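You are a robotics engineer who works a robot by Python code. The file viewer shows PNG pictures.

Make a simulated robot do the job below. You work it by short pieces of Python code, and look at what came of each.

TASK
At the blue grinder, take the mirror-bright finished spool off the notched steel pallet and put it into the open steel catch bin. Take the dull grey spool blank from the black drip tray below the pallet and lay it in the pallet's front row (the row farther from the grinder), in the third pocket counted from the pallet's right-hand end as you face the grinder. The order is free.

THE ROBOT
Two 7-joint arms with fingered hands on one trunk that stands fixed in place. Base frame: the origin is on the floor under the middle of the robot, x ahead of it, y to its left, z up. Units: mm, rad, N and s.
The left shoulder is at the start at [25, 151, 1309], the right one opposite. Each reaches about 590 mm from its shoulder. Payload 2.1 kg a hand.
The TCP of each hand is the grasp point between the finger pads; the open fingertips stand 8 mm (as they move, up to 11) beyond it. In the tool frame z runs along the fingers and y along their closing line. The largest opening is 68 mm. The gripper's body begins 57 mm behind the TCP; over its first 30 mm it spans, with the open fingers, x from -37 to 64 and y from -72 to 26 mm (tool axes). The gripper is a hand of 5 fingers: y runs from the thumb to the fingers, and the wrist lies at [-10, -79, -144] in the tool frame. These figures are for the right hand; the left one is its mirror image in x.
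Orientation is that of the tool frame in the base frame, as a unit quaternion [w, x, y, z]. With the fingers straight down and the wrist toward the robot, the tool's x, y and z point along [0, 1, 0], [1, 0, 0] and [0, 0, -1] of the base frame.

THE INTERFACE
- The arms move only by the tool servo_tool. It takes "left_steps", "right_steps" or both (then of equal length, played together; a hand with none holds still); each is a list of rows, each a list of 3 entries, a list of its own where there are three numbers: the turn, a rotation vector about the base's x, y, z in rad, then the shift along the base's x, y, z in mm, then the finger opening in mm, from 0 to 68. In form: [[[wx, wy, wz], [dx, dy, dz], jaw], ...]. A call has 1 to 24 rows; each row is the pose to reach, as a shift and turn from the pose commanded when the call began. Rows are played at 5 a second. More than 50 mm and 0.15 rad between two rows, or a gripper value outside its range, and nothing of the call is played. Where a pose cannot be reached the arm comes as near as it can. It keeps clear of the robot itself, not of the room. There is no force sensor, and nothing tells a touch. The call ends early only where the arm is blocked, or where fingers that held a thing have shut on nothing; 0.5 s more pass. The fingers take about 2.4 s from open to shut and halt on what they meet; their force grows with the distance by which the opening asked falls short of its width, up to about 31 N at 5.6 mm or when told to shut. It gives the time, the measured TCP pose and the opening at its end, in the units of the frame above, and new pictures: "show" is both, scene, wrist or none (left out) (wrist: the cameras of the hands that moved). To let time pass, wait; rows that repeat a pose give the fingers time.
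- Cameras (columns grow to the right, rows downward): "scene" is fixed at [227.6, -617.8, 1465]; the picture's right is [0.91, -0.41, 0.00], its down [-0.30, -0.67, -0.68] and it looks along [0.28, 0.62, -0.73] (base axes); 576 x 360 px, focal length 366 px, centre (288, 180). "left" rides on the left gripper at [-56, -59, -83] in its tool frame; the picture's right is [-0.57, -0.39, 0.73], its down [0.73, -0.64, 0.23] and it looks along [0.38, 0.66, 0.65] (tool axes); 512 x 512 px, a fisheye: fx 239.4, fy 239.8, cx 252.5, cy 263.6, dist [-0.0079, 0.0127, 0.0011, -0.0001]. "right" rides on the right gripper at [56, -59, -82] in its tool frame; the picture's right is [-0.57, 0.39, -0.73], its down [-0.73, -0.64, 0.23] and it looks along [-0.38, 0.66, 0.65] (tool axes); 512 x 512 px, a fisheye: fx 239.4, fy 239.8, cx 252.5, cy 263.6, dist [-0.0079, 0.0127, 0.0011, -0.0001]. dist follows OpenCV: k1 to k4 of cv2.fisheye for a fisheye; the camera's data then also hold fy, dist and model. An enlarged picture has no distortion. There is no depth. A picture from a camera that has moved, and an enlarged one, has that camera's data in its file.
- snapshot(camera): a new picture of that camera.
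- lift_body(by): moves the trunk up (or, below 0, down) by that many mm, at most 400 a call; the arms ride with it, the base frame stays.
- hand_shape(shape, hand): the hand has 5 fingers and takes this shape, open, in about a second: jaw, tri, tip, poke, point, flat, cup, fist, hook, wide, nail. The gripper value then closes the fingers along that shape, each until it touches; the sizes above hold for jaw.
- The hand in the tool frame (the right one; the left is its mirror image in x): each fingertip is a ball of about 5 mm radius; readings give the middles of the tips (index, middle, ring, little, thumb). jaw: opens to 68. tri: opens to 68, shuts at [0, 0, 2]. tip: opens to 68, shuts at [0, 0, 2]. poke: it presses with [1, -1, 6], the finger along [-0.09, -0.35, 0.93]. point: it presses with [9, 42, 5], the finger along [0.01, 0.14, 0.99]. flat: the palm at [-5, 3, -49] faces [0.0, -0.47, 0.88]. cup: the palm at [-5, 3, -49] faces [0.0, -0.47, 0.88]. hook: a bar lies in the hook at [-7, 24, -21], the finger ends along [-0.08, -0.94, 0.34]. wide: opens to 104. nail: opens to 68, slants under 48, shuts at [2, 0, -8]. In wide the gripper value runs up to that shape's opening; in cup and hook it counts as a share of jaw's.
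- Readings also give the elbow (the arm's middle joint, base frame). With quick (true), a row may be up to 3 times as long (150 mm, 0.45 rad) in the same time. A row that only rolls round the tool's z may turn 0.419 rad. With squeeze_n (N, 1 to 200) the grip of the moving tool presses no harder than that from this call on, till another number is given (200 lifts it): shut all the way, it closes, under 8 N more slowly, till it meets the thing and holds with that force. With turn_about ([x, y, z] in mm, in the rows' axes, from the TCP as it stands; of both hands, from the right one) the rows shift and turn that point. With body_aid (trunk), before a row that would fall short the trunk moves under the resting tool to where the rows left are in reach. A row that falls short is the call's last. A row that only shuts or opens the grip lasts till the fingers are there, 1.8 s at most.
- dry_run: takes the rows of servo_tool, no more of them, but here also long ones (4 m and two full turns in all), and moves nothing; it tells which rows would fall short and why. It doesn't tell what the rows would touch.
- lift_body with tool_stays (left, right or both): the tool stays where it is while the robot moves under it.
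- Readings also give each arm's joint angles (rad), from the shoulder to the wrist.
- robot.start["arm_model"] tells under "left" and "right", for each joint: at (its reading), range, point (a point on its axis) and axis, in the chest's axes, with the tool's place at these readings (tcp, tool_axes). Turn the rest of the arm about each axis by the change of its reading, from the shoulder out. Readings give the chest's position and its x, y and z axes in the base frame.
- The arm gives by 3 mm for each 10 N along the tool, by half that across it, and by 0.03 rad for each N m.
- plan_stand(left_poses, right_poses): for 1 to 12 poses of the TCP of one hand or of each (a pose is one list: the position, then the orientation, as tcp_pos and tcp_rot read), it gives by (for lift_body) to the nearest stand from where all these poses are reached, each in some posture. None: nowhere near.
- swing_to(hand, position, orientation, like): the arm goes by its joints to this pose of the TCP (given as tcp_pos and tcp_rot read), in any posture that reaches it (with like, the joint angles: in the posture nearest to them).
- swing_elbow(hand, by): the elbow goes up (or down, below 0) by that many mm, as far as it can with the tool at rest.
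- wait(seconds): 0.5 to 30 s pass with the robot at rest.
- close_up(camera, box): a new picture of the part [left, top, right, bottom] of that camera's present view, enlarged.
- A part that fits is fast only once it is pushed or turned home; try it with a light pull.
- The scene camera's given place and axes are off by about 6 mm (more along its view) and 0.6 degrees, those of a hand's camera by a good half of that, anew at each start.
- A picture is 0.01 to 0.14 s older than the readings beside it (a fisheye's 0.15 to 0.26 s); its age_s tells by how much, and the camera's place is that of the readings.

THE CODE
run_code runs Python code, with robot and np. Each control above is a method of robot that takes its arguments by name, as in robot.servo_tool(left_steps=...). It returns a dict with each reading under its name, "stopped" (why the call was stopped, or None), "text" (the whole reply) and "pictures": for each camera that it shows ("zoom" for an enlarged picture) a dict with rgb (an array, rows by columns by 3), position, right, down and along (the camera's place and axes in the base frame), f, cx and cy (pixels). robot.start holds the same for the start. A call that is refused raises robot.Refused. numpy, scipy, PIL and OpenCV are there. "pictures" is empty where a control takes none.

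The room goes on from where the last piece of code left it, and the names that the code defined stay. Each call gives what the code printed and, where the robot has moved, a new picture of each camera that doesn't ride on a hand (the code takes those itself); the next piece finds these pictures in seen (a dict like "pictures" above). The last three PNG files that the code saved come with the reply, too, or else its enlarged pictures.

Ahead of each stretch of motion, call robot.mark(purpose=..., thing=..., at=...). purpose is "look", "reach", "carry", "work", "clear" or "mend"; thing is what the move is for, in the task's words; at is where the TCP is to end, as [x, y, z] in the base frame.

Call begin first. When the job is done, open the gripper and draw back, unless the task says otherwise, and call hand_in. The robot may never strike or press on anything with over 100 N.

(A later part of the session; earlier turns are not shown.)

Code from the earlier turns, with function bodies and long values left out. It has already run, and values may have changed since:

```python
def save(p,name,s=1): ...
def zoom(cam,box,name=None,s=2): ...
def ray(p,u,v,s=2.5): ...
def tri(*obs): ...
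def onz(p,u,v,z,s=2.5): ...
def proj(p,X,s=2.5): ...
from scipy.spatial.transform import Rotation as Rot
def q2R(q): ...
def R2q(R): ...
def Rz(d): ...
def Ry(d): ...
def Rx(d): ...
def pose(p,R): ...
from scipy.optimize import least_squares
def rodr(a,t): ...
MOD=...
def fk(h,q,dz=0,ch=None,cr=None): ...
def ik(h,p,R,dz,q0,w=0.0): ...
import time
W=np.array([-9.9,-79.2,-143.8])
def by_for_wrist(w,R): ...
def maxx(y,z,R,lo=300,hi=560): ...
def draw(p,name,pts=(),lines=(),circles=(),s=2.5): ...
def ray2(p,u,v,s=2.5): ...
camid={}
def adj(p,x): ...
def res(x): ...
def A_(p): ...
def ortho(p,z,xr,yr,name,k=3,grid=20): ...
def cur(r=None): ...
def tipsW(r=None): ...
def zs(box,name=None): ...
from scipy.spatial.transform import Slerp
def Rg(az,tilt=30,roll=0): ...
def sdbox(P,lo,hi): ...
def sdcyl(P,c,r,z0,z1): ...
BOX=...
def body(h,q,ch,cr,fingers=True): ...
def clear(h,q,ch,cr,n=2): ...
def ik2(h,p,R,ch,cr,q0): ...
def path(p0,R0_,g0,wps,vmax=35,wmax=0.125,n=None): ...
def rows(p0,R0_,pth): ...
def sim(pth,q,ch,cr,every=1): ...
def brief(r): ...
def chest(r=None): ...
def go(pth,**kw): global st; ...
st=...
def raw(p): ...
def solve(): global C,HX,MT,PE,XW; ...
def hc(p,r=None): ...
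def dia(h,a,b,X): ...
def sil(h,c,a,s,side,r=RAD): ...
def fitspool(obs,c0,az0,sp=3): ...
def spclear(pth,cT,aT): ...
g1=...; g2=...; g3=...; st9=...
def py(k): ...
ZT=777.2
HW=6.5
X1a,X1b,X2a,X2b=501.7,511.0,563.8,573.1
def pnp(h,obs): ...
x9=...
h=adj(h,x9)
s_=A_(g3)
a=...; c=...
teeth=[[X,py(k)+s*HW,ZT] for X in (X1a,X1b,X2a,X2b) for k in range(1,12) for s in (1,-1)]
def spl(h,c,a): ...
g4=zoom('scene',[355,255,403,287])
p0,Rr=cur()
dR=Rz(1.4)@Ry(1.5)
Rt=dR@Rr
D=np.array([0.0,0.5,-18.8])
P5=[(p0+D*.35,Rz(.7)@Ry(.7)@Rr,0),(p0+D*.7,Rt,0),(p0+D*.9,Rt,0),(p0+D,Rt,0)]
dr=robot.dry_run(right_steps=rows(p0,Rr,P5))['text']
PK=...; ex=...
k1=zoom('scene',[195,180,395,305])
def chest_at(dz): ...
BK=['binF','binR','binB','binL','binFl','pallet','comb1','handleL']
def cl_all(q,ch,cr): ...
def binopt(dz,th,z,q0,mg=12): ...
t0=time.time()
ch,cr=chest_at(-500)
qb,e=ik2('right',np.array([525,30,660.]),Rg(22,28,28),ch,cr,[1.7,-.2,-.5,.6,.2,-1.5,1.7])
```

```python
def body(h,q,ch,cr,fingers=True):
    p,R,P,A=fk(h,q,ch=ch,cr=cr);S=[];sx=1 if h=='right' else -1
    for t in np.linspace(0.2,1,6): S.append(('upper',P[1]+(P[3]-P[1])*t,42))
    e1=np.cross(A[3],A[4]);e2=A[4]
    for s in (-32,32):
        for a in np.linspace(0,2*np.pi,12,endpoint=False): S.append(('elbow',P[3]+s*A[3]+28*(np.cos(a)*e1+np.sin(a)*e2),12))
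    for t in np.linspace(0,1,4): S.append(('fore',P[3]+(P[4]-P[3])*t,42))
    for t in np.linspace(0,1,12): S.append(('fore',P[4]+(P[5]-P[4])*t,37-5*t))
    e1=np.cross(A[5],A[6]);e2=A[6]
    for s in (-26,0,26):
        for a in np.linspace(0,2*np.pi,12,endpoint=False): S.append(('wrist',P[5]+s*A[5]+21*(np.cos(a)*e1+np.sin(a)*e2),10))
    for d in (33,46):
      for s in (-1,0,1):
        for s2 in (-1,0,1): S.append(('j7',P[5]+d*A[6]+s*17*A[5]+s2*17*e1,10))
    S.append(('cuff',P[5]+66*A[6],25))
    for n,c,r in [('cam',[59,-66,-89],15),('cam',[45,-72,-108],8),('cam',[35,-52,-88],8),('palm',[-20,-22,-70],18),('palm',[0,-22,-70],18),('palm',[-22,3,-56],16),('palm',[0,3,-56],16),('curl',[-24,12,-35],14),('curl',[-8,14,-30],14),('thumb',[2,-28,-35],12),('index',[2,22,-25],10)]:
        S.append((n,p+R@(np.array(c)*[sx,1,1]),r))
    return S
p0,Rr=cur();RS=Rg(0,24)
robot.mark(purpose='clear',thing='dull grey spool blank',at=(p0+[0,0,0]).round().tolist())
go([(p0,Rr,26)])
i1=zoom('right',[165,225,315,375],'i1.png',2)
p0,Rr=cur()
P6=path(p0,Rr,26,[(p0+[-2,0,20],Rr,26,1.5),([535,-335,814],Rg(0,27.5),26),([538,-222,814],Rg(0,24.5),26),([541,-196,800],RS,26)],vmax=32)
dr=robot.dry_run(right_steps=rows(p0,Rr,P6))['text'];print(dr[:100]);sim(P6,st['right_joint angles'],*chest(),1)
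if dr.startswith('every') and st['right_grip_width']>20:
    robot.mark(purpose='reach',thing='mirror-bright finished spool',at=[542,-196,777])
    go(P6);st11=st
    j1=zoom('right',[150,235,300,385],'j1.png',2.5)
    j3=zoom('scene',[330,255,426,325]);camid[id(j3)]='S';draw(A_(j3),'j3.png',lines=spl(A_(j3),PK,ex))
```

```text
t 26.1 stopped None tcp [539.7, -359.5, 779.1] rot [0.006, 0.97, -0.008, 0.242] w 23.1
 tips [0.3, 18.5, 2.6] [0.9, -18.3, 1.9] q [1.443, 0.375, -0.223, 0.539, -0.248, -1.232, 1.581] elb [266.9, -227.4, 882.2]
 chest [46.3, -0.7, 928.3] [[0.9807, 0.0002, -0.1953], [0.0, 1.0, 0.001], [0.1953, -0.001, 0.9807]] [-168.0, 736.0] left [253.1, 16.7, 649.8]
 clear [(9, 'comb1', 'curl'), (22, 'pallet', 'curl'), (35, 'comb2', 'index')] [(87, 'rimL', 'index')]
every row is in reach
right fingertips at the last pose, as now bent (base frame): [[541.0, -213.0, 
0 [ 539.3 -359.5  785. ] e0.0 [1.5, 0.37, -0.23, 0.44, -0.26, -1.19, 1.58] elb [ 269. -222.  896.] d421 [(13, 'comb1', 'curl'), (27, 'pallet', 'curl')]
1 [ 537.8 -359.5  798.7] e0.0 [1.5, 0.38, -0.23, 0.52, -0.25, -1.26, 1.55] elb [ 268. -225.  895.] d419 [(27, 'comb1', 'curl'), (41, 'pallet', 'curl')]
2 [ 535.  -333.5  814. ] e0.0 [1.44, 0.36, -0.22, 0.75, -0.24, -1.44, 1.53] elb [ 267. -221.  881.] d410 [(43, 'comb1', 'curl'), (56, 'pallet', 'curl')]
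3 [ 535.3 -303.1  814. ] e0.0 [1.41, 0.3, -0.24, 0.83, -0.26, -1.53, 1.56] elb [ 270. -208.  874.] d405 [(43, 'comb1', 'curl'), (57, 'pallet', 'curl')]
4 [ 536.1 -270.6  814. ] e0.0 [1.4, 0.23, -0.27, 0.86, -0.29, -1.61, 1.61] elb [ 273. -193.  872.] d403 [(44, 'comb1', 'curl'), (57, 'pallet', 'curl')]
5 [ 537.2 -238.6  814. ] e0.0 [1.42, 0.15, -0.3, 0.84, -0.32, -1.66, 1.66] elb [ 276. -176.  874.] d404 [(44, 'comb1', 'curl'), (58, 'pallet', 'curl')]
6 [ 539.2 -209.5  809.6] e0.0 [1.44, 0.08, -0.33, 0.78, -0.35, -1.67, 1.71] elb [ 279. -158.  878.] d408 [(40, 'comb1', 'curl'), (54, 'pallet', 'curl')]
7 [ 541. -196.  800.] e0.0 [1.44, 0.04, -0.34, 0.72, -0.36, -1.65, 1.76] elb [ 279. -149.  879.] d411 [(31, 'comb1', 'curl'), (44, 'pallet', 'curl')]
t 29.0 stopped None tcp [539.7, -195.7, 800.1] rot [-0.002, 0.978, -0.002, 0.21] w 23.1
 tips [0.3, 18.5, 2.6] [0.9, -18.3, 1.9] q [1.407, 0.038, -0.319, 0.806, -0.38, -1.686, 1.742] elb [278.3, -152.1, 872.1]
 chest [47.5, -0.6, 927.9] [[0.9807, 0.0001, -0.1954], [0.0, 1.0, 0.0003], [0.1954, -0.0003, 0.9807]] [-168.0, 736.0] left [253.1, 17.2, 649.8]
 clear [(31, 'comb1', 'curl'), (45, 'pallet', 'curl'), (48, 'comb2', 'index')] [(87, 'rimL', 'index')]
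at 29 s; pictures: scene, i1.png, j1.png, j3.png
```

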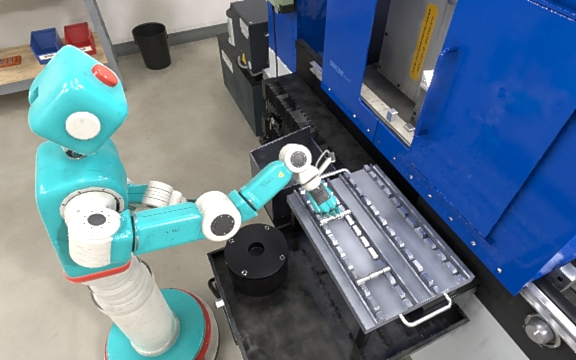

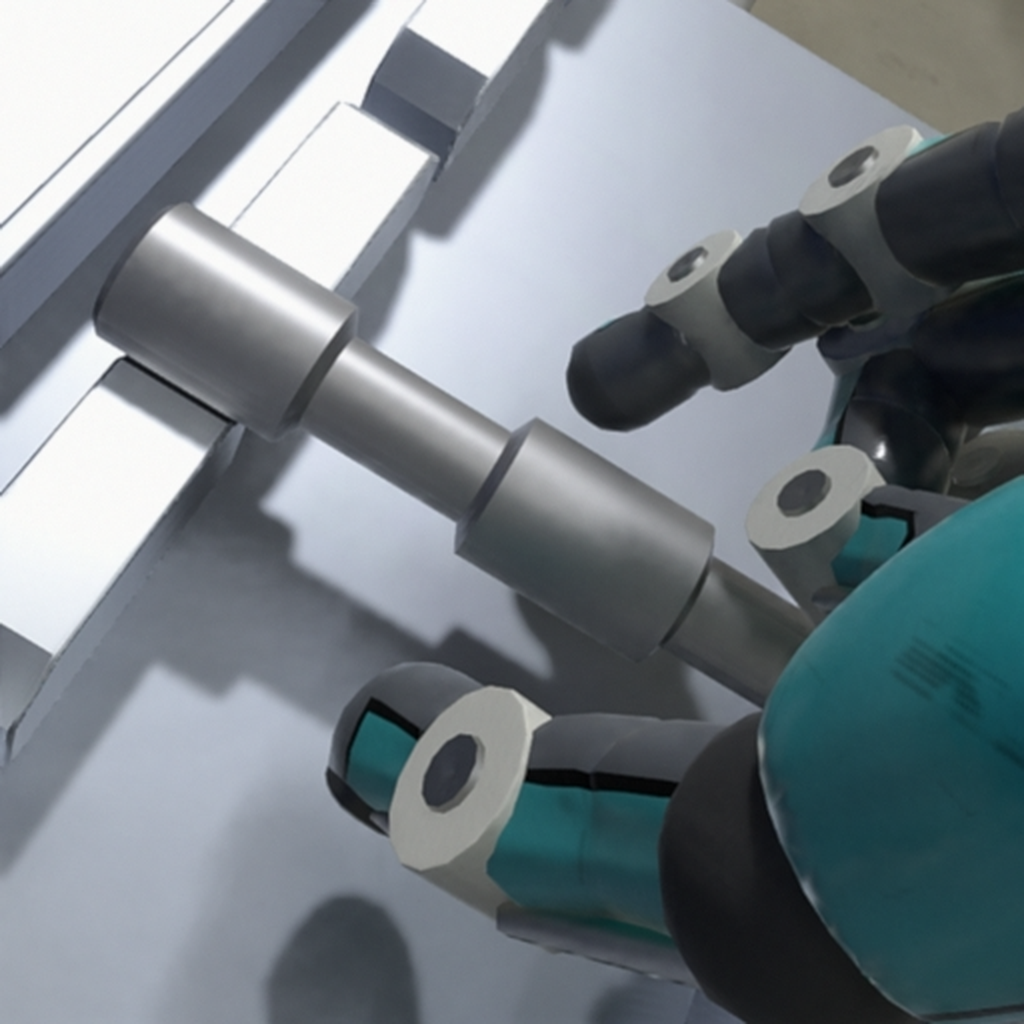

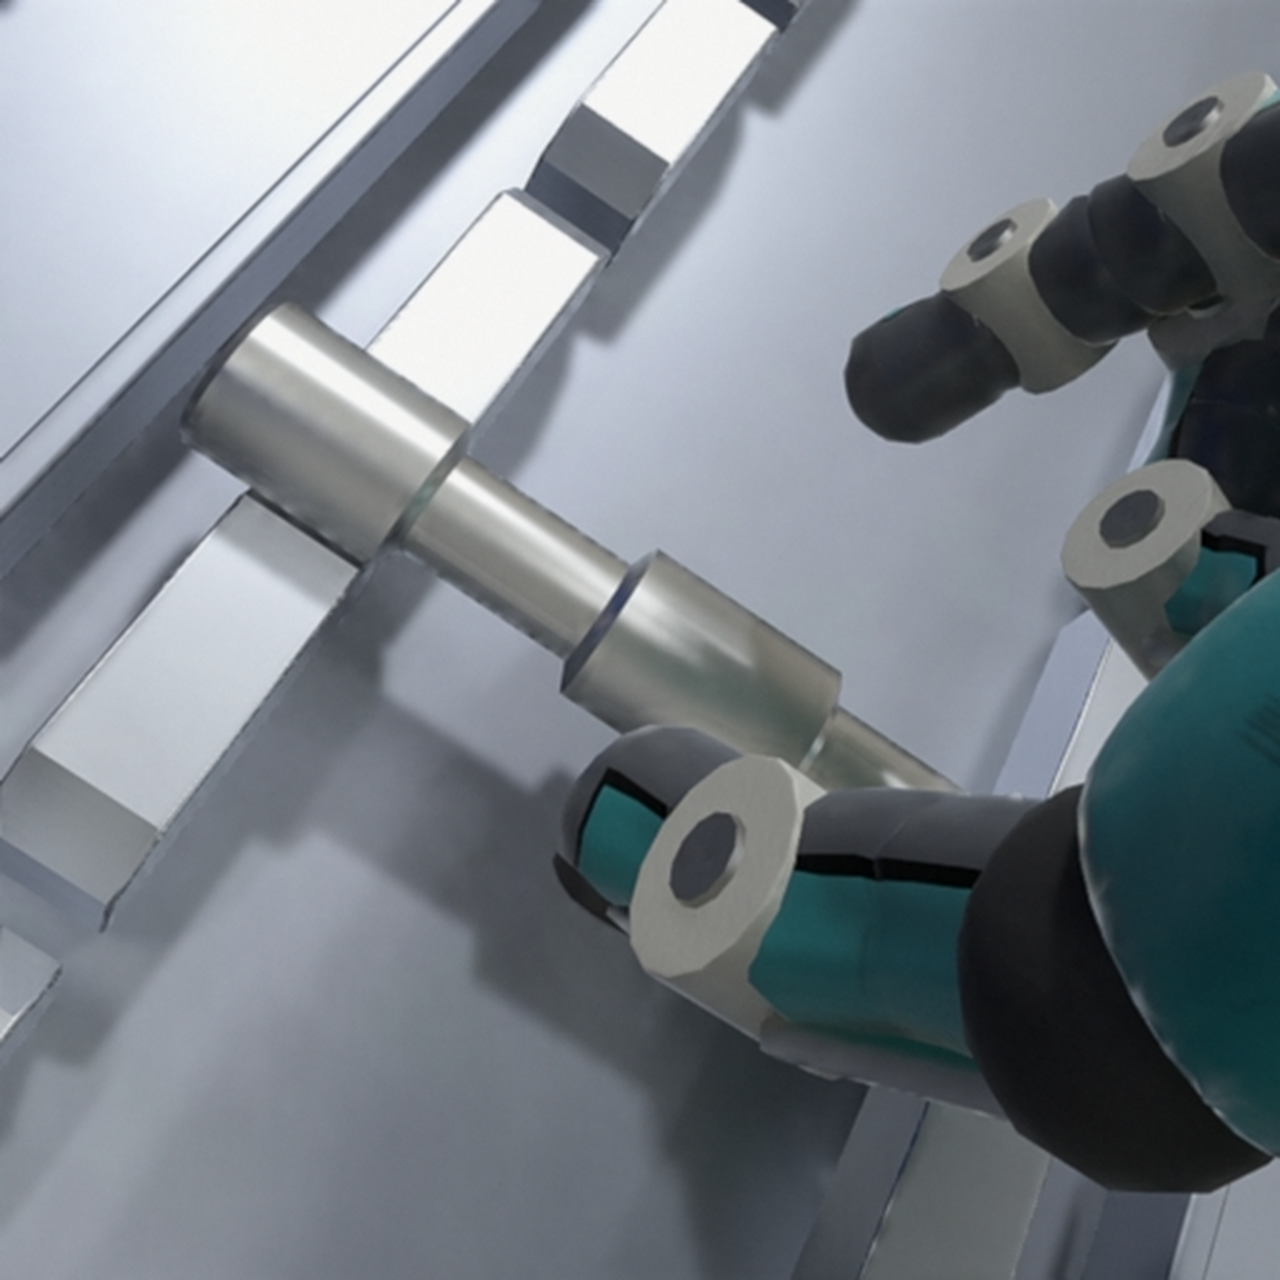

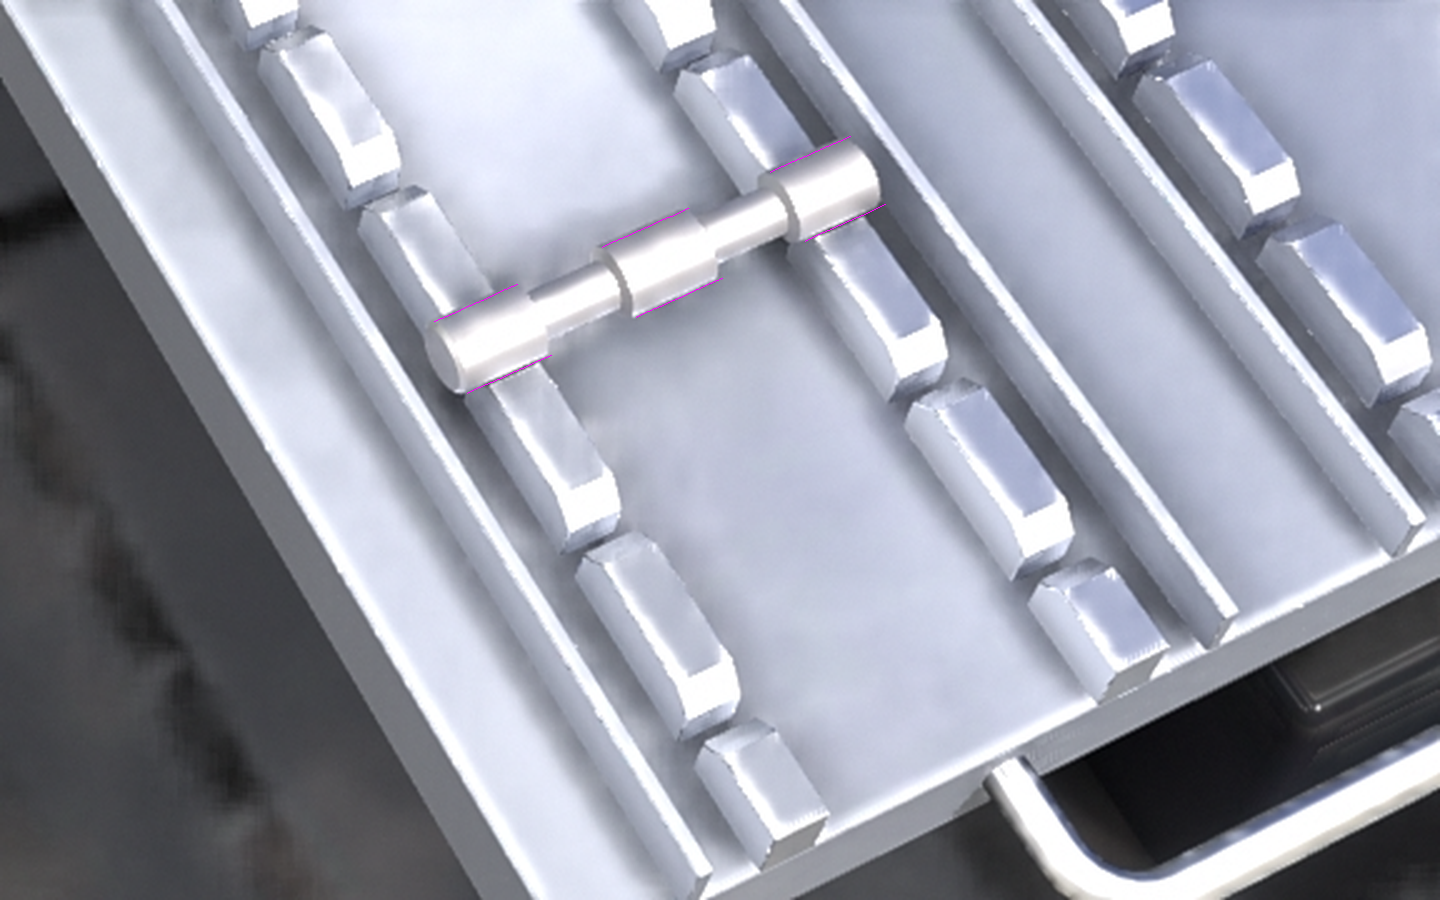

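```python
h=hc(j1,st11)
x11=pnp(h,[(h,[X,Y,ZT],u,v,2.5) for X,Y,u,v in [(X2a,py(6)+HW,776,28),(X2b,py(7)-HW,583,102),(X2a,py(7)-HW,670,166),(X2b,py(7)+HW,504,191),(X2a,py(7)+HW,601,259),(X2b,py(8)+HW,216,525),(X2a,py(8)+HW,326,610),(X2b,py(9)-HW,29,745),(X2a,py(9)-HW,160,830),(X2a,py(9)+HW,24,1012)]])
h=adj(h,x11)
c,a=fitspool([(h,24.1,1,472,424),(h,24.1,1,370,564),(h,8.2,1,658,549),(h,8.2,1,561,691),(h,-8.2,1,841,674),(h,38.9,1,293,304),(h,38.9,1,184,440)],np.array([540,-196.6,779.6]),0)
SP=(onz(h,609.5,620,779.6)-[8.2,0,0]);print(SP)
p,R=cur();ptrue=p+x11[:3]+np.cross(x11[3:],p-h['position']);print('tcp by camera',ptrue,'spool-tcp',SP-ptrue)
# the same for the blank when it was let go
stI=dict(right_tcp_pos=[539.7,-359.5,779.1],right_tcp_rot=[0.006,0.97,-0.008,0.242])
hi=hc(i1,stI);xi=pnp(hi,[(hi,[X,Y,ZT],u,v,2) for X,Y,u,v in [(X2b,py(2)-HW,407,28),(X2a,py(2)-HW,489,78),(X2b,py(2)+HW,339,101),(X2a,py(2)+HW,432,157),(X2b,py(3)+HW,102,382),(X2a,py(3)+HW,202,450),(X2a,py(4)-HW,54,656)]])
pi_=cur(stI)[0];pi_=pi_+xi[:3]+np.cross(xi[3:],pi_-hi['position']);print('blank-tcp',onz(adj(hi,xi),495.5,485,779.6,2)-[8.2,0,0]-pi_)
def binopt(dz,th,q0,mg=10,wp=15,az=None):
    ch,cr=chest_at(dz) if np.isscalar(dz) else dz;aT=np.array([np.cos(np.radians(th)),0,np.sin(np.radians(th))])
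    lo=MOD['right']['rg'][:,0]+.08;hi=MOD['right']['rg'][:,1]-.08;lo[3]=.55
    def f(q):
        p,R,P,A=fk('right',q,ch=ch,cr=cr);a=R@aT;E=np.array([p+40*a,p-40*a])
        return np.r_[(p[2]-643)*.3,wp*a[2],np.minimum(E[:,2]-645,0),2*np.minimum(cl_all(q,ch,cr)-mg,0),np.minimum(E[:,0]-462,0),np.minimum(612-E[:,0],0),np.minimum(E[:,1]+24,0),np.minimum(98-E[:,1],0),1.0*(q-q0),0 if az is None else 20*(np.arctan2(a[1],a[0])-np.radians(az))]
    s=least_squares(f,np.clip(q0,lo+1e-3,hi-1e-3),bounds=(lo,hi),max_nfev=40);q=s.x;p,R,P,A=fk('right',q,ch=ch,cr=cr);a=R@aT
    print(ch[2],th,'tcp',p,'az %.0f pitch %.1f roll %.0f'%(np.degrees(np.arctan2(a[1],a[0])),np.degrees(np.arcsin(a[2])),np.degrees(np.arcsin(-R[2,1]))),'wr',P[5],'elb',P[3].round(),q.round(2).tolist(),clear('right',q,ch,cr,3))
    return q
for dz in (-440,-470,-500):
    for az in (10,30,50): binopt(dz,24,qb,az=az)
```

```text
pnp [-1.3 -4.8  4.8] [2.14, 0.06, 0.3] [ -4.   3.  -4.   2.  -2.   0.  -8.  11. -11.   8.  21. -17.  22. -27.   3.   5.  -3.   1. -16.  14.]
centre [ 539.1 -196.9  781.9] az 1.5 pitch 3.0 res [ 0. -2. -1.  1. -1. -1. -1.  1.  0. -0.  2. -3.  1.  3.]
[ 538.8 -197.8  779.6]
tcp by camera [ 538.6 -196.8  803. ] spool-tcp [  0.3  -1.  -23.4]
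pnp [-2.9 -2.9  1.1] [0.68, -0.01, 0.35] [ -3.  -2.  -0.   1.  -4.   6.  -7.   6.   6. -10.  15. -12.  -9.  11.]
blank-tcp [-0.8 -1.1  0.1]
868.5 24 tcp [509.8  23.  666.5] az 11 pitch -6.8 roll 42 wr [466.7 -13.3 821. ] elb [276. -82. 810.] [1.43, -0.3, -0.17, 0.55, 0.06, -1.54, 1.99] [(9, 'binF', 'j7'), (10, 'binR', 'cuff'), (24, 'binFl', 'index')]
868.5 24 tcp [501.3  28.3 665.4] az 31 pitch -6.1 roll 39 wr [466.9 -13.9 820.7] elb [276. -82. 809.] [1.43, -0.3, -0.18, 0.55, 0.09, -1.53, 1.65] [(9, 'binF', 'j7'), (10, 'binR', 'j7'), (24, 'binFl', 'index')]
868.5 24 tcp [492.   30.6 664.5] az 51 pitch -6.4 roll 35 wr [467.  -14.  820.8] elb [277. -86. 810.] [1.43, -0.27, -0.29, 0.55, 0.22, -1.52, 1.31] [(9, 'binF', 'j7'), (10, 'binR', 'palm'), (26, 'binFl', 'index')]
838.5 24 tcp [508.4  22.9 666.3] az 12 pitch -7.5 roll 42 wr [467.6 -13.1 821.5] elb [284. -90. 781.] [1.47, -0.24, -0.35, 0.7, 0.26, -1.69, 2.06] [(9, 'binF', 'j7'), (9, 'drum', 'fore'), (10, 'binR', 'cuff')]
838.5 24 tcp [500.5  28.5 666.1] az 31 pitch -6.5 roll 39 wr [467.5 -14.3 821.4] elb [285. -93. 781.] [1.47, -0.22, -0.4, 0.71, 0.33, -1.68, 1.74] [(7, 'drum', 'fore'), (9, 'binF', 'j7'), (10, 'binR', 'palm')]
838.5 24 tcp [494.8  31.1 667.2] az 51 pitch -4.5 roll 34 wr [465.1 -16.1 821.9] elb [284. -97. 776.] [1.45, -0.2, -0.42, 0.76, 0.36, -1.65, 1.39] [(3, 'drum', 'fore'), (9, 'binF', 'j7'), (10, 'binR', 'j7')]
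808.5 24 tcp [521.3  18.8 656.5] az 11 pitch -6.7 roll 36 wr [474.8  -1.2 812.9] elb [289. -76. 776.] [1.6, -0.32, -0.21, 0.55, 0.03, -1.68, 2.01] [(9, 'drum', 'fore'), (10, 'binF', 'fore'), (10, 'binR', 'palm')]
808.5 24 tcp [519.7  23.5 655.4] az 30 pitch -6.3 roll 30 wr [473.6   1.9 811.8] elb [292. -83. 778.] [1.63, -0.26, -0.49, 0.55, 0.29, -1.62, 1.73] [(7, 'drum', 'fore'), (10, 'binF', 'fore'), (10, 'binR', 'palm')]
808.5 24 tcp [513.   26.3 651.5] az 50 pitch -8.3 roll 27 wr [474.5  -0.4 809.2] elb [296. -93. 783.] [1.68, -0.18, -0.81, 0.55, 0.65, -1.54, 1.47] [(7, 'drum', 'elbow'), (10, 'binF', 'fore'), (10, 'binR', 'palm')]
at 29 s; pictures: none, as the robot has not moved
```

```python
h=hc(j1,st11)
x11=pnp(h,[(h,[X,Y,ZT],u,v,2.5) for X,Y,u,v in [(X2a,py(6)+HW,776,28),(X2b,py(7)-HW,583,102),(X2a,py(7)-HW,670,166),(X2b,py(7)+HW,504,191),(X2a,py(7)+HW,601,259),(X2b,py(8)+HW,245,493),(X2a,py(8)+HW,357,569),(X2b,py(9)-HW,29,745),(X2a,py(9)-HW,160,830),(X2a,py(9)+HW,59,968)]])
h=adj(h,x11);SP=(onz(h,609.5,620,779.6)-[8.2,0,0])
p,R=cur();ptrue=p+x11[:3]+np.cross(x11[3:],p-h['position']);print(SP,'tcp by camera',ptrue,'spool-tcp',SP-ptrue)
xi=pnp(hi,[(hi,[X,Y,ZT],u,v,2) for X,Y,u,v in [(X2b,py(2)-HW,407,28),(X2a,py(2)-HW,489,78),(X2b,py(2)+HW,339,101),(X2a,py(2)+HW,432,157),(X2b,py(3)+HW,122,358),(X2a,py(3)+HW,230,424),(X2a,py(4)-HW,54,656)]])
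pi_=cur(stI)[0];pi_=pi_+xi[:3]+np.cross(xi[3:],pi_-hi['position']);ref=onz(adj(hi,xi),495.5,485,779.6,2)-[8.2,0,0]-pi_;print('blank-tcp',ref)
D=SP-ptrue-ref+[-0.8,0,-1.7];print(D)
if abs(D[0])<3 and abs(D[1])<3 and -26<D[2]<-20:
    p0,Rr=cur()
    go([(p0+D*.45,RS,26),(p0+D*.85,RS,26),(p0+D,RS,26),(p0+D,RS,0)],squeeze_n=8);st12=st
    m1=zoom('right',[165,225,315,375],'m1.png',2.5)
```

```text
pnp [-1.6 -1.3  5.6] [1.42, -0.08, 0.16] [ -6.   3.  -1.  -0.  -1.  -4.  -3.   6.  -7.   2.   5.   2.   2.  -1.  23. -16.  15. -21. -29.  30.]
[ 538.6 -196.5  779.6] tcp by camera [ 538.4 -194.5  804.3] spool-tcp [  0.2  -2.  -24.7]
pnp [-2.5 -0.1 -0.3] [-0.4, 0.09, 0.19] [ 1. -4.  3. -2.  1.  2. -2.  1. -4.  3. -3.  4.  4. -4.]
blank-tcp [-0.8 -1.   0.4]
[  0.2  -1.  -26.8]
at 29 s; pictures: none, as the robot has not moved
```

```python
h=hc(j1,st11)
x11=pnp(h,[(h,[X,Y,ZT],u,v,2.5) for X,Y,u,v in [(X2a,py(6)+HW,776,28),(X2b,py(7)-HW,583,102),(X2a,py(7)-HW,670,166),(X2b,py(7)+HW,504,191),(X2a,py(7)+HW,601,259),(X2b,py(8)+HW,245,493),(X2a,py(8)+HW,357,569),(X2b,py(9)-HW,29,745),(X2a,py(9)-HW,160,830)]])
h=adj(h,x11);SP=(onz(h,609.5,620,779.6)-[8.2,0,0])
p,R=cur();ptrue=p+x11[:3]+np.cross(x11[3:],p-h['position']);print(SP,'tcp by camera',ptrue,'spool-tcp',SP-ptrue)
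D=SP-ptrue-ref+[-0.8,0,-1.7];print(D)
if abs(D[0])<3 and abs(D[1])<3 and -24.5<D[2]<-20:
    p0,Rr=cur()
    go([(p0+D*.45,RS,26),(p0+D*.85,RS,26),(p0+D,RS,26),(p0+D,RS,0)],squeeze_n=8);st12=st
    m1=zoom('right',[165,225,315,375],'m1.png',2.5)
```

```text
pnp [-0.9 -0.3 -1.6] [-0.39, 0.06, 0.24] [-0.  1.  1. -4.  4. -5. -2.  2. -3.  1. -4.  4. -1.  5.  2. -3.  1. -3.]
[ 539.5 -196.7  779.6] tcp by camera [ 538.9 -196.7  798.9] spool-tcp [  0.6   0.  -19.3]
[  0.6   1.  -21.4]
t 31.4 stopped None tcp [541.7, -195.3, 780.3] rot [0.002, 0.978, -0.001, 0.209] w 3.7
 tips [1.2, 7.8, 4.0] [0.5, -8.1, 2.1] q [1.37, 0.03, -0.326, 0.771, -0.393, -1.634, 1.78] elb [274.0, -147.9, 863.8]
 chest [47.5, -0.7, 927.9] [[0.9807, 0.0, -0.1954], [0.0, 1.0, 0.0004], [0.1954, -0.0004, 0.9807]] [-168.0, 736.0] left [253.1, 17.1, 649.8]
 clear [(10, 'comb1', 'curl'), (24, 'pallet', 'curl'), (32, 'comb2', 'index')] [(87, 'rimL', 'index')]
at 31 s; pictures: scene, m1.png
```

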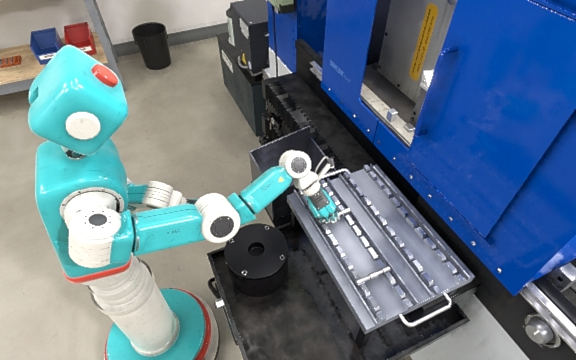

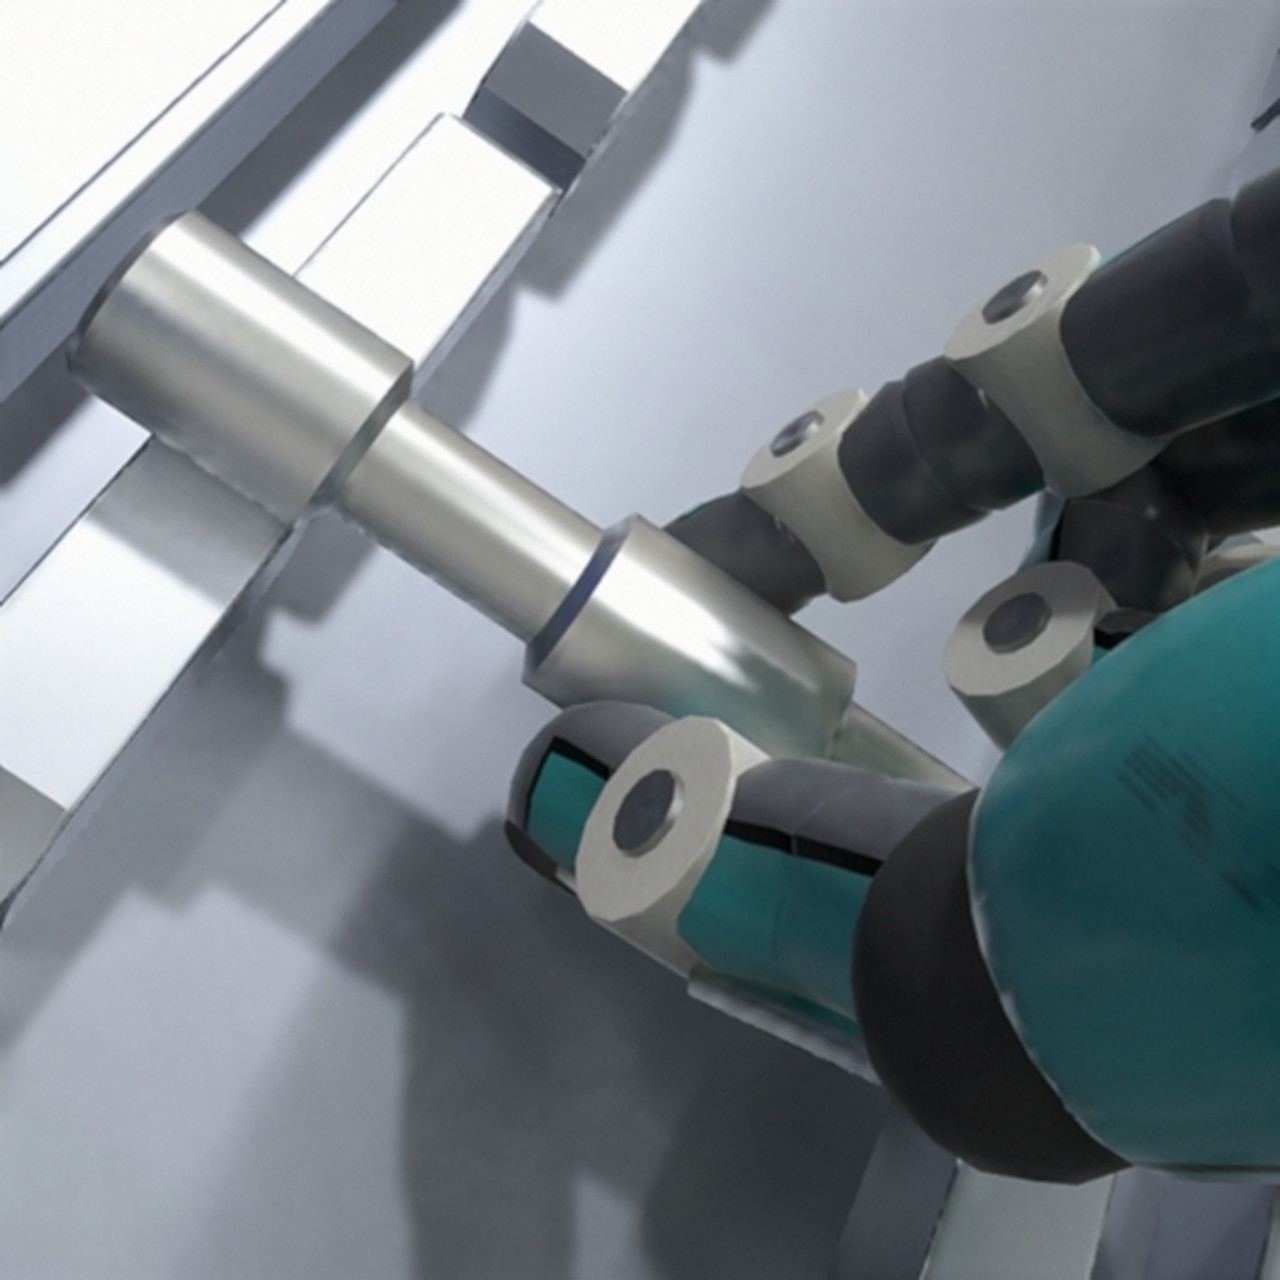

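```python
for q0 in (np.array([1.75,-.12,-1.3,.55,1.1,-1.4,1.3]),):
  for dz in (-500,-520,-545):
    for az in (25,50): binopt(dz,24,q0,az=az)
for dz in (-505,):
    qf=binopt(dz,24,np.array([1.68,-0.18,-0.81,0.55,0.65,-1.54,1.47]),az=35)
pf,Rf,Pf,_=fk('right',qf,ch=chest_at(-505)[0],cr=chest_at(-505)[1])
p0,Rr=cur();print(np.degrees(Rot.from_matrix(Rf@Rr.T).as_rotvec()))
over=np.array([pf[0]-26,pf[1]-6,815])
Rm=Slerp([0,1],Rot.from_matrix([Rr,Rf]))
P7=[(p0+[0,0,4],Rr,0),(p0+[0,0,11],Rr,0)]+path(p0+[0,0,11],Rr,0,[(p0+[-3,2,30],Rm(.03).as_matrix(),0),([522,-130,820],Rm(.35).as_matrix(),0),([503,-40,820],Rm(.75).as_matrix(),0),(over,Rf,0)],vmax=24,wmax=.1)
aT2=np.array([np.cos(np.radians(24)),0,np.sin(np.radians(24))])
print(len(P7),robot.dry_run(right_steps=rows(p0,Rr,P7))['text']);print(spclear(P7,np.zeros(3),aT2))
q=sim(P7,st['right_joint angles'],*chest(),2)
for dz in (-410,-440,-470,-505):
    q=sim([(over+[0,0,dz+380],Rf,0)],q,*chest_at(dz))
q=sim(path(over+[0,0,-125],Rf,0,[(pf,Rf,0)],vmax=12),q,*chest_at(-505))
```

```text
808.5 24 tcp [533.2  29.5 651.5] az 26 pitch -0.6 roll 32 wr [474.5  -0.3 802.2] elb [ 299. -102.  795.] [1.79, -0.11, -1.33, 0.55, 1.14, -1.35, 2.02] [(10, 'binF', 'j7'), (10, 'binR', 'j7'), (13, 'binFl', 'index')]
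808.5 24 tcp [526.2  35.6 646.4] az 50 pitch -2.1 roll 26 wr [475.4  -2.6 798.1] elb [ 299. -104.  802.] [1.85, -0.1, -1.61, 0.55, 1.45, -1.21, 1.59] [(10, 'binF', 'fore'), (10, 'binR', 'j7'), (12, 'binFl', 'index')]
788.5 24 tcp [527.9  21.4 648.6] az 25 pitch -4.9 roll 29 wr [476.    3.7 803.7] elb [ 302. -100.  789.] [1.88, -0.11, -1.41, 0.55, 1.22, -1.45, 2.02] [(10, 'binF', 'fore'), (10, 'binR', 'palm'), (10, 'drum', 'elbow')]
788.5 24 tcp [518.   40.5 647.8] az 50 pitch -4.2 roll 29 wr [476.3   1.8 802.2] elb [ 303. -103.  791.] [1.9, -0.1, -1.5, 0.57, 1.41, -1.34, 1.6] [(10, 'binF', 'fore'), (11, 'binR', 'fore'), (12, 'binFl', 'index')]
763.5 24 tcp [502.6  33.3 663.3] az 25 pitch -11.5 roll 29 wr [467.1  23.5 823.6] elb [301. -81. 771.] [1.88, -0.23, -0.85, 0.55, 0.72, -1.81, 1.95] [(3, 'drum', 'upper'), (10, 'binF', 'j7'), (22, 'binR', 'fore')]
763.5 24 tcp [531.4  41.  664.5] az 50 pitch -7.5 roll 13 wr [463.1  35.  814. ] elb [299. -77. 769.] [1.88, -0.25, -0.96, 0.55, 0.62, -1.56, 1.5] [(3, 'drum', 'upper'), (9, 'binF', 'j7'), (10, 'binL', 'cam')]
803.5 24 tcp [522.6  23.4 653.1] az 35 pitch -6.2 roll 26 wr [473.1   5.4 808.9] elb [297. -92. 782.] [1.71, -0.18, -0.88, 0.55, 0.66, -1.55, 1.75] [(4, 'drum', 'elbow'), (10, 'binF', 'fore'), (10, 'binR', 'palm')]
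[23.9 14.2 33.3]
13 every row is in reach
right fingertips at the last pose, as now bent (base frame): [[500.0, 15.0, 807.0], [488.0, 0.0, 842.0], [478.0, -4.0, 845.0], [471.0, -10.0, 847.0], [491.0, 26.0, 815.0]]
[1, 8, 22, 31, 34, 34, 35, 27, 27, 35, 52, 62, 61]
0 [ 541.7 -195.3  784.3] e0.0 [1.4, 0.03, -0.32, 0.73, -0.39, -1.62, 1.78] elb [ 278. -148.  869.] d411 [(15, 'comb1', 'curl'), (29, 'pallet', 'curl')]
2 [ 540.  -194.4  805.1] e0.0 [1.44, 0.03, -0.32, 0.77, -0.38, -1.68, 1.73] elb [ 280. -149.  877.] d409 [(36, 'comb1', 'curl'), (50, 'comb2', 'index')]
4 [ 528.9 -160.7  818.4] e0.0 [1.42, -0.0, -0.29, 0.92, -0.31, -1.8, 1.62] elb [ 279. -142.  873.] d399 [(50, 'comb1', 'curl'), (63, 'pallet', 'curl')]
6 [ 517.3 -110.2  820. ] e0.0 [1.41, -0.08, -0.27, 0.98, -0.24, -1.87, 1.56] elb [ 277. -125.  871.] d394 [(51, 'comb1', 'curl'), (65, 'pallet', 'curl')]
8 [507.1 -64.1 820. ] e0.0 [1.42, -0.17, -0.25, 0.97, -0.18, -1.9, 1.54] elb [ 275. -107.  875.] d395 [(50, 'comb1', 'curl'), (51, 'handleL', 'index')]
10 [500.1 -17.6 819. ] e0.0 [1.47, -0.26, -0.21, 0.86, -0.11, -1.86, 1.53] elb [273. -88. 886.] d403 [(48, 'handleL', 'index'), (54, 'comb1', 'curl')]
12 [496.6  17.4 815. ] e0.0 [1.54, -0.33, -0.18, 0.69, -0.05, -1.77, 1.52] elb [271. -75. 903.] d413 [(56, 'handleL', 'index'), (67, 'binR', 'curl')]
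0 [496.6  17.4 785. ] e0.0 [1.53, -0.33, -0.18, 0.76, -0.06, -1.8, 1.52] elb [273. -75. 866.] d409 [(39, 'binR', 'curl'), (41, 'handleL', 'index')]
0 [496.6  17.4 755. ] e0.0 [1.51, -0.33, -0.19, 0.84, -0.07, -1.85, 1.52] elb [277. -75. 827.] d405 [(15, 'binR', 'curl'), (26, 'binF', 'curl')]
0 [496.6  17.4 725. ] e0.0 [1.5, -0.33, -0.2, 0.91, -0.08, -1.89, 1.52] elb [281. -75. 790.] d400 [(6, 'binR', 'palm'), (18, 'binF', 'palm')]
0 [496.6  17.4 690. ] e0.0 [1.49, -0.33, -0.21, 0.98, -0.08, -1.93, 1.52] elb [285. -74. 748.] d394 [(-14, 'drum', 'elbow'), (4, 'binF', 'palm')]
0 [499.9  18.2 685.4] e0.0 [1.5, -0.33, -0.21, 0.95, -0.08, -1.9, 1.52] elb [285. -74. 749.] d397 [(-14, 'drum', 'elbow'), (5, 'binR', 'palm')]
1 [506.4  19.7 676.1] e0.0 [1.51, -0.33, -0.2, 0.86, -0.08, -1.83, 1.53] elb [286. -74. 752.] d403 [(-13, 'drum', 'elbow'), (6, 'binR', 'palm')]
2 [512.9  21.2 666.9] e0.0 [1.54, -0.34, -0.2, 0.76, -0.07, -1.76, 1.53] elb [287. -73. 757.] d409 [(-10, 'drum', 'elbow'), (8, 'binR', 'palm')]
3 [519.4  22.7 657.7] e0.0 [1.58, -0.34, -0.19, 0.64, -0.07, -1.67, 1.54] elb [288. -72. 765.] d415 [(-2, 'drum', 'elbow'), (9, 'binF', 'fore')]
4 [522.6  23.4 653.1] e0.0 [1.61, -0.35, -0.18, 0.55, -0.06, -1.61, 1.55] elb [289. -72. 771.] d418 [(4, 'drum', 'elbow'), (6, 'binF', 'fore')]
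at 31 s; pictures: scene
```

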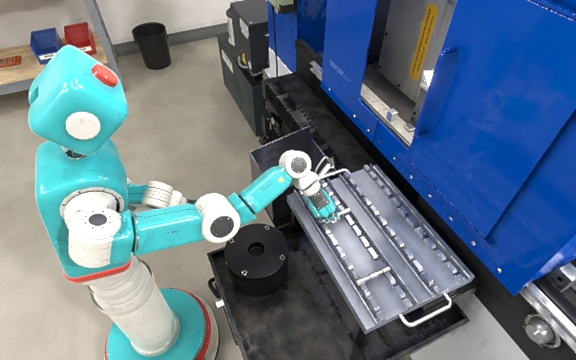

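```python
qf=binopt(-500,24,np.array([1.85,-0.1,-1.61,0.55,1.45,-1.21,1.59]),az=48)
pf,Rf,Pf,_=fk('right',qf,ch=chest_at(-500)[0],cr=chest_at(-500)[1])
def swing(q,ch,cr,by):
    p,R,P,_=fk('right',q,ch=ch,cr=cr);z0=P[3,2];q=np.array(q,float)
    for _ in range(200):
        pp,RR,P,A=fk('right',q,ch=ch,cr=cr)
        if P[3,2]-z0>=by: break
        J=np.vstack([np.cross(A,pp-P).T,200*A.T]);n=np.linalg.svd(J)[2][-1];n*=-np.sign(n[2])
        q,_=ik2('right',p,R,ch,cr,q+.04*n)
    return q
def leaned(R,az,d): return Rz(az)@Ry(-d)@Rz(-az)@R
for lean,wr in ((8,[437,-16,985]),(12,[437,-16,975]),(12,[440,-14,965])):
    Ro=leaned(Rf,42,lean);over=np.array(wr)-Ro@W;print('--',lean,over)
    Rm=Slerp([0,1],Rot.from_matrix([Rr,Ro]))
    P7=[(p0+[0,0,4],Rr,0),(p0+[0,0,11],Rr,0)]+path(p0+[0,0,11],Rr,0,[(p0+[-3,2,30],Rm(.03).as_matrix(),0),([527,-130,824],Rm(.35).as_matrix(),0),([514,-40,over[2]-1],Rm(.72).as_matrix(),0),(over,Ro,0)],vmax=24,wmax=.1)
    q=sim(P7,st['right_joint angles'],*chest(),6)
    q=swing(q,*chest(),68)
    for dz in (-380,-440,-470,-500):
        q=sim([(over+[0,0,dz+380],Ro,0)],q,*chest_at(dz))
    q=sim(path(over+[0,0,-120],Ro,0,[(pf,Rf,0)],vmax=14),q,*chest_at(-500))
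print(st['left_joint angles'],st['left_elbow'])
```

```text
808.5 24 tcp [529.4  36.6 645.4] az 48 pitch -0.7 roll 26 wr [475.1  -2.7 795.6] elb [ 299. -104.  808.] [1.91, -0.1, -1.82, 0.56, 1.65, -1.12, 1.64] [(10, 'binF', 'fore'), (10, 'binFl', 'curl'), (10, 'binR', 'j7')]
-- 8 [506.4  36.9 845.6]
0 [ 541.7 -195.3  784.3] e0.0 [1.4, 0.03, -0.32, 0.73, -0.39, -1.62, 1.78] elb [ 278. -148.  869.] d411 [(15, 'comb1', 'curl'), (29, 'pallet', 'curl')]
6 [ 526.3 -125.7  825. ] e0.0 [1.36, -0.02, -0.26, 1.09, -0.21, -1.81, 1.51] elb [ 275. -138.  861.] d386 [(53, 'comb1', 'curl'), (67, 'comb2', 'index')]
12 [509.3   3.6 845.4] e0.0 [1.43, -0.24, -0.19, 1.02, 0.03, -1.75, 1.38] elb [273. -93. 879.] d392 [(70, 'handleL', 'index'), (77, 'comb1', 'curl')]
14 [506.4  36.9 845.6] e0.0 [1.47, -0.3, -0.17, 0.91, 0.08, -1.68, 1.35] elb [271. -81. 888.] d400 [(81, 'handleL', 'curl'), (93, 'binR', 'curl')]
0 [506.4  36.9 845.6] e0.0 [1.9, 0.09, -1.53, 0.89, 1.41, -1.24, 1.81] elb [ 281. -144.  957.] d401 [(81, 'handleL', 'curl'), (93, 'binR', 'curl')]
0 [506.4  36.9 785.6] e0.0 [1.95, 0.14, -1.52, 1.02, 1.39, -1.26, 1.88] elb [ 292. -155.  897.] d392 [(41, 'binR', 'curl'), (48, 'handleL', 'curl')]
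0 [506.4  36.9 755.6] e0.0 [1.98, 0.16, -1.52, 1.07, 1.38, -1.26, 1.92] elb [ 296. -160.  867.] d387 [(25, 'binR', 'curl'), (38, 'binF', 'curl')]
0 [506.4  36.9 725.6] e0.0 [2.0, 0.18, -1.52, 1.13, 1.37, -1.27, 1.95] elb [ 301. -164.  836.] d382 [(14, 'binR', 'palm'), (19, 'binF', 'palm')]
0 [508.4  36.8 718.9] e0.0 [1.99, 0.17, -1.53, 1.1, 1.37, -1.27, 1.94] elb [ 302. -162.  834.] d385 [(15, 'binR', 'palm'), (18, 'binF', 'palm')]
1 [512.2  36.8 705.6] e0.0 [1.96, 0.14, -1.54, 1.04, 1.37, -1.26, 1.9] elb [ 303. -155.  828.] d390 [(15, 'binR', 'palm'), (18, 'binF', 'palm')]
2 [516.   36.7 692.2] e0.0 [1.94, 0.1, -1.55, 0.97, 1.37, -1.25, 1.86] elb [ 303. -148.  822.] d395 [(15, 'binR', 'palm'), (17, 'binF', 'cuff')]
3 [519.9  36.7 678.8] e0.0 [1.91, 0.06, -1.56, 0.89, 1.37, -1.23, 1.82] elb [ 304. -139.  815.] d401 [(11, 'binF', 'j7'), (16, 'binR', 'palm')]
4 [523.7  36.7 665.5] e0.0 [1.88, 0.02, -1.57, 0.78, 1.38, -1.22, 1.76] elb [ 303. -128.  809.] d408 [(8, 'binF', 'j7'), (12, 'binR', 'j7')]
5 [527.5  36.6 652.1] e0.0 [1.85, -0.05, -1.57, 0.65, 1.39, -1.21, 1.69] elb [ 301. -114.  802.] d414 [(8, 'binF', 'j7'), (9, 'binR', 'j7')]
6 [529.4  36.6 645.4] e0.0 [1.84, -0.09, -1.57, 0.56, 1.4, -1.2, 1.64] elb [ 299. -105.  799.] d418 [(7, 'binF', 'fore'), (8, 'binR', 'fore')]
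-- 12 [513.5  43.2 842. ]
0 [ 541.7 -195.3  784.3] e0.0 [1.4, 0.03, -0.32, 0.73, -0.39, -1.62, 1.78] elb [ 278. -148.  869.] d411 [(15, 'comb1', 'curl'), (29, 'pallet', 'curl')]
6 [ 526.1 -124.8  825.1] e0.0 [1.34, -0.02, -0.25, 1.13, -0.2, -1.8, 1.51] elb [ 274. -140.  856.] d382 [(52, 'comb1', 'curl'), (66, 'pallet', 'curl')]
12 [513.6   9.  841.8] e0.0 [1.39, -0.24, -0.19, 1.06, 0.04, -1.7, 1.39] elb [270. -94. 869.] d388 [(67, 'handleL', 'curl'), (74, 'comb1', 'curl')]
14 [513.5  43.2 842. ] e0.0 [1.43, -0.3, -0.17, 0.93, 0.09, -1.6, 1.36] elb [269. -82. 881.] d399 [(77, 'handleL', 'curl'), (90, 'binR', 'curl')]
0 [513.5  43.2 842. ] e0.0 [1.87, 0.09, -1.52, 0.91, 1.37, -1.16, 1.84] elb [ 282. -145.  950.] d400 [(77, 'handleL', 'curl'), (90, 'binR', 'curl')]
0 [513.5  43.2 782. ] e0.0 [1.92, 0.14, -1.52, 1.04, 1.34, -1.18, 1.91] elb [ 292. -157.  890.] d390 [(41, 'binR', 'curl'), (48, 'handleL', 'curl')]
0 [513.5  43.2 752. ] e0.0 [1.95, 0.17, -1.52, 1.09, 1.33, -1.19, 1.95] elb [ 297. -161.  860.] d386 [(27, 'binR', 'palm'), (39, 'binF', 'palm')]
0 [513.5  43.2 722. ] e0.0 [1.97, 0.19, -1.51, 1.14, 1.32, -1.2, 1.98] elb [ 302. -166.  830.] d381 [(19, 'binF', 'palm'), (19, 'binR', 'palm')]
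0 [514.8  42.7 715.6] e0.0 [1.96, 0.17, -1.52, 1.11, 1.32, -1.2, 1.96] elb [ 303. -163.  828.] d384 [(19, 'binF', 'palm'), (19, 'binR', 'palm')]
1 [517.5  41.6 702.9] e0.0 [1.94, 0.14, -1.53, 1.05, 1.33, -1.2, 1.92] elb [ 303. -156.  823.] d389 [(18, 'binF', 'cuff'), (19, 'binR', 'palm')]
2 [520.1  40.5 690.1] e0.0 [1.92, 0.11, -1.54, 0.98, 1.34, -1.2, 1.88] elb [ 304. -148.  818.] d395 [(15, 'binF', 'j7'), (18, 'binR', 'palm')]
3 [522.8  39.4 677.3] e0.0 [1.9, 0.07, -1.55, 0.89, 1.35, -1.2, 1.83] elb [ 304. -139.  813.] d401 [(8, 'binF', 'j7'), (17, 'binR', 'j7')]
4 [525.4  38.2 664.6] e0.0 [1.87, 0.02, -1.56, 0.79, 1.36, -1.21, 1.77] elb [ 303. -129.  807.] d407 [(7, 'binF', 'j7'), (11, 'binR', 'j7')]
5 [528.1  37.1 651.8] e0.0 [1.85, -0.05, -1.56, 0.65, 1.38, -1.2, 1.69] elb [ 301. -114.  802.] d414 [(8, 'binF', 'j7'), (9, 'binR', 'j7')]
6 [529.4  36.6 645.4] e0.0 [1.83, -0.09, -1.56, 0.56, 1.39, -1.2, 1.64] elb [ 299. -105.  799.] d418 [(7, 'binF', 'fore'), (8, 'binR', 'fore')]
-- 12 [516.5  45.2 832. ]
0 [ 541.7 -195.3  784.3] e0.0 [1.4, 0.03, -0.32, 0.73, -0.39, -1.62, 1.78] elb [ 278. -148.  869.] d411 [(15, 'comb1', 'curl'), (29, 'pallet', 'curl')]
6 [ 526.1 -124.5  824.7] e0.0 [1.33, -0.02, -0.25, 1.14, -0.2, -1.8, 1.51] elb [ 274. -140.  856.] d382 [(52, 'comb1', 'curl'), (65, 'pallet', 'curl')]
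12 [514.5  11.  831.8] e0.0 [1.36, -0.24, -0.2, 1.06, 0.04, -1.67, 1.39] elb [269. -94. 864.] d388 [(58, 'handleL', 'curl'), (67, 'comb1', 'curl')]
14 [516.5  45.2 832. ] e0.0 [1.42, -0.3, -0.18, 0.89, 0.09, -1.55, 1.36] elb [269. -81. 879.] d401 [(70, 'handleL', 'curl'), (82, 'binR', 'curl')]
0 [516.5  45.2 832. ] e0.0 [1.87, 0.07, -1.56, 0.88, 1.4, -1.12, 1.83] elb [ 282. -141.  948.] d402 [(70, 'handleL', 'curl'), (82, 'binR', 'curl')]
0 [516.5  45.2 772. ] e0.0 [1.92, 0.13, -1.57, 1.01, 1.37, -1.13, 1.91] elb [ 293. -153.  889.] d393 [(38, 'binR', 'curl'), (45, 'handleL', 'palm')]
0 [516.5  45.2 742. ] e0.0 [1.95, 0.15, -1.57, 1.06, 1.36, -1.14, 1.95] elb [ 298. -158.  859.] d388 [(24, 'binR', 'palm'), (33, 'binF', 'palm')]
0 [516.5  45.2 712. ] e0.0 [1.97, 0.17, -1.57, 1.12, 1.34, -1.15, 1.98] elb [ 302. -163.  829.] d383 [(19, 'binF', 'palm'), (21, 'binR', 'palm')]
0 [517.8  44.4 705.4] e0.0 [1.96, 0.16, -1.57, 1.08, 1.35, -1.15, 1.96] elb [ 303. -159.  826.] d386 [(17, 'binF', 'cuff'), (21, 'binR', 'palm')]
1 [520.4  42.6 692. ] e0.0 [1.94, 0.12, -1.58, 1.01, 1.37, -1.16, 1.91] elb [ 303. -151.  821.] d393 [(14, 'binF', 'j7'), (20, 'binR', 'palm')]
2 [523.   40.9 678.7] e0.0 [1.91, 0.08, -1.59, 0.92, 1.38, -1.17, 1.85] elb [ 304. -142.  816.] d399 [(8, 'binF', 'j7'), (18, 'binR', 'j7')]
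3 [525.6  39.2 665.4] e0.0 [1.89, 0.02, -1.6, 0.81, 1.4, -1.18, 1.78] elb [ 303. -130.  810.] d406 [(7, 'binF', 'j7'), (11, 'binR', 'j7')]
4 [528.1  37.4 652.1] e0.0 [1.86, -0.04, -1.6, 0.66, 1.41, -1.19, 1.7] elb [ 301. -115.  804.] d414 [(8, 'binF', 'j7'), (9, 'binR', 'j7')]
5 [529.4  36.6 645.4] e0.0 [1.85, -0.09, -1.6, 0.56, 1.43, -1.19, 1.64] elb [ 299. -105.  800.] d418 [(7, 'binF', 'fore'), (9, 'binR', 'fore')]
[0.122, 0.201, -0.897, 2.346, -0.438, -1.71, 0.766] [63.5, 173.5, 705.5]
at 31 s; pictures: none, as the robot has not moved
```

```python
Ro=leaned(Rf,42,12);over=np.array([439,-15,969])-Ro@W
Rm=Slerp([0,1],Rot.from_matrix([Rr,Ro]))
P7=[(p0+[0,0,4],Rr,0),(p0+[0,0,11],Rr,0)]+path(p0+[0,0,11],Rr,0,[(p0+[-3,2,30],Rm(.03).as_matrix(),0,1.2),([527,-130,822],Rm(.35).as_matrix(),0),([517,-40,over[2]-2],Rm(.72).as_matrix(),0),(over,Ro,0)],vmax=22,wmax=.1)
dr=robot.dry_run(right_steps=rows(p0,Rr,P7))['text'];print(len(P7),over,dr[:200])
if dr.startswith('every'):
    robot.mark(purpose='carry',thing='mirror-bright finished spool',at=pf.round().tolist())
    go(P7);st13=st
    n1=zoom('right',[165,225,315,375],'n1.png',2.5)
    n2=robot.snapshot(camera='right')['pictures']['right']
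    BC=[XW[k] for k in ('binFL','binFR','binBR','binBL','binBLb','binBLtop')]
    draw(hc(n2),'n2.png',pts=BC,s=2.5)
    n3=zoom('scene',[190,100,370,240],'n3.png',2.5)
```

```text
16 [515.5  44.2 836. ] every row is in reach
right fingertips at the last pose, as now bent (base frame): [[521.0, 45.0, 829.0], [506.0, 21.0, 857.0], [496.0, 14.0, 856.0], [491.0, 7.0, 856.0], [508.0, 51.0, 836.0]]
t 35.8 stopped None tcp [514.2, 46.4, 834.9] rot [-0.32, 0.859, 0.357, 0.181] w 5.9
 tips [2.3, 7.1, 2.8] [2.3, -8.5, 1.3] q [1.508, -0.096, -0.644, 0.934, 0.555, -1.508, 1.602] elb [280.7, -113.6, 890.2]
 chest [47.6, 0.8, 928.2] [[0.9806, -0.0001, -0.1961], [0.0, 1.0, -0.0003], [0.1961, 0.0003, 0.9806]] [-168.0, 736.0] left [253.6, 17.0, 650.6]
 clear [(76, 'handleL', 'curl'), (87, 'binR', 'curl'), (91, 'binF', 'curl')] [(89, 'rimL', 'index')]
at 36 s; pictures: scene, n1.png, n2.png, n3.png
```

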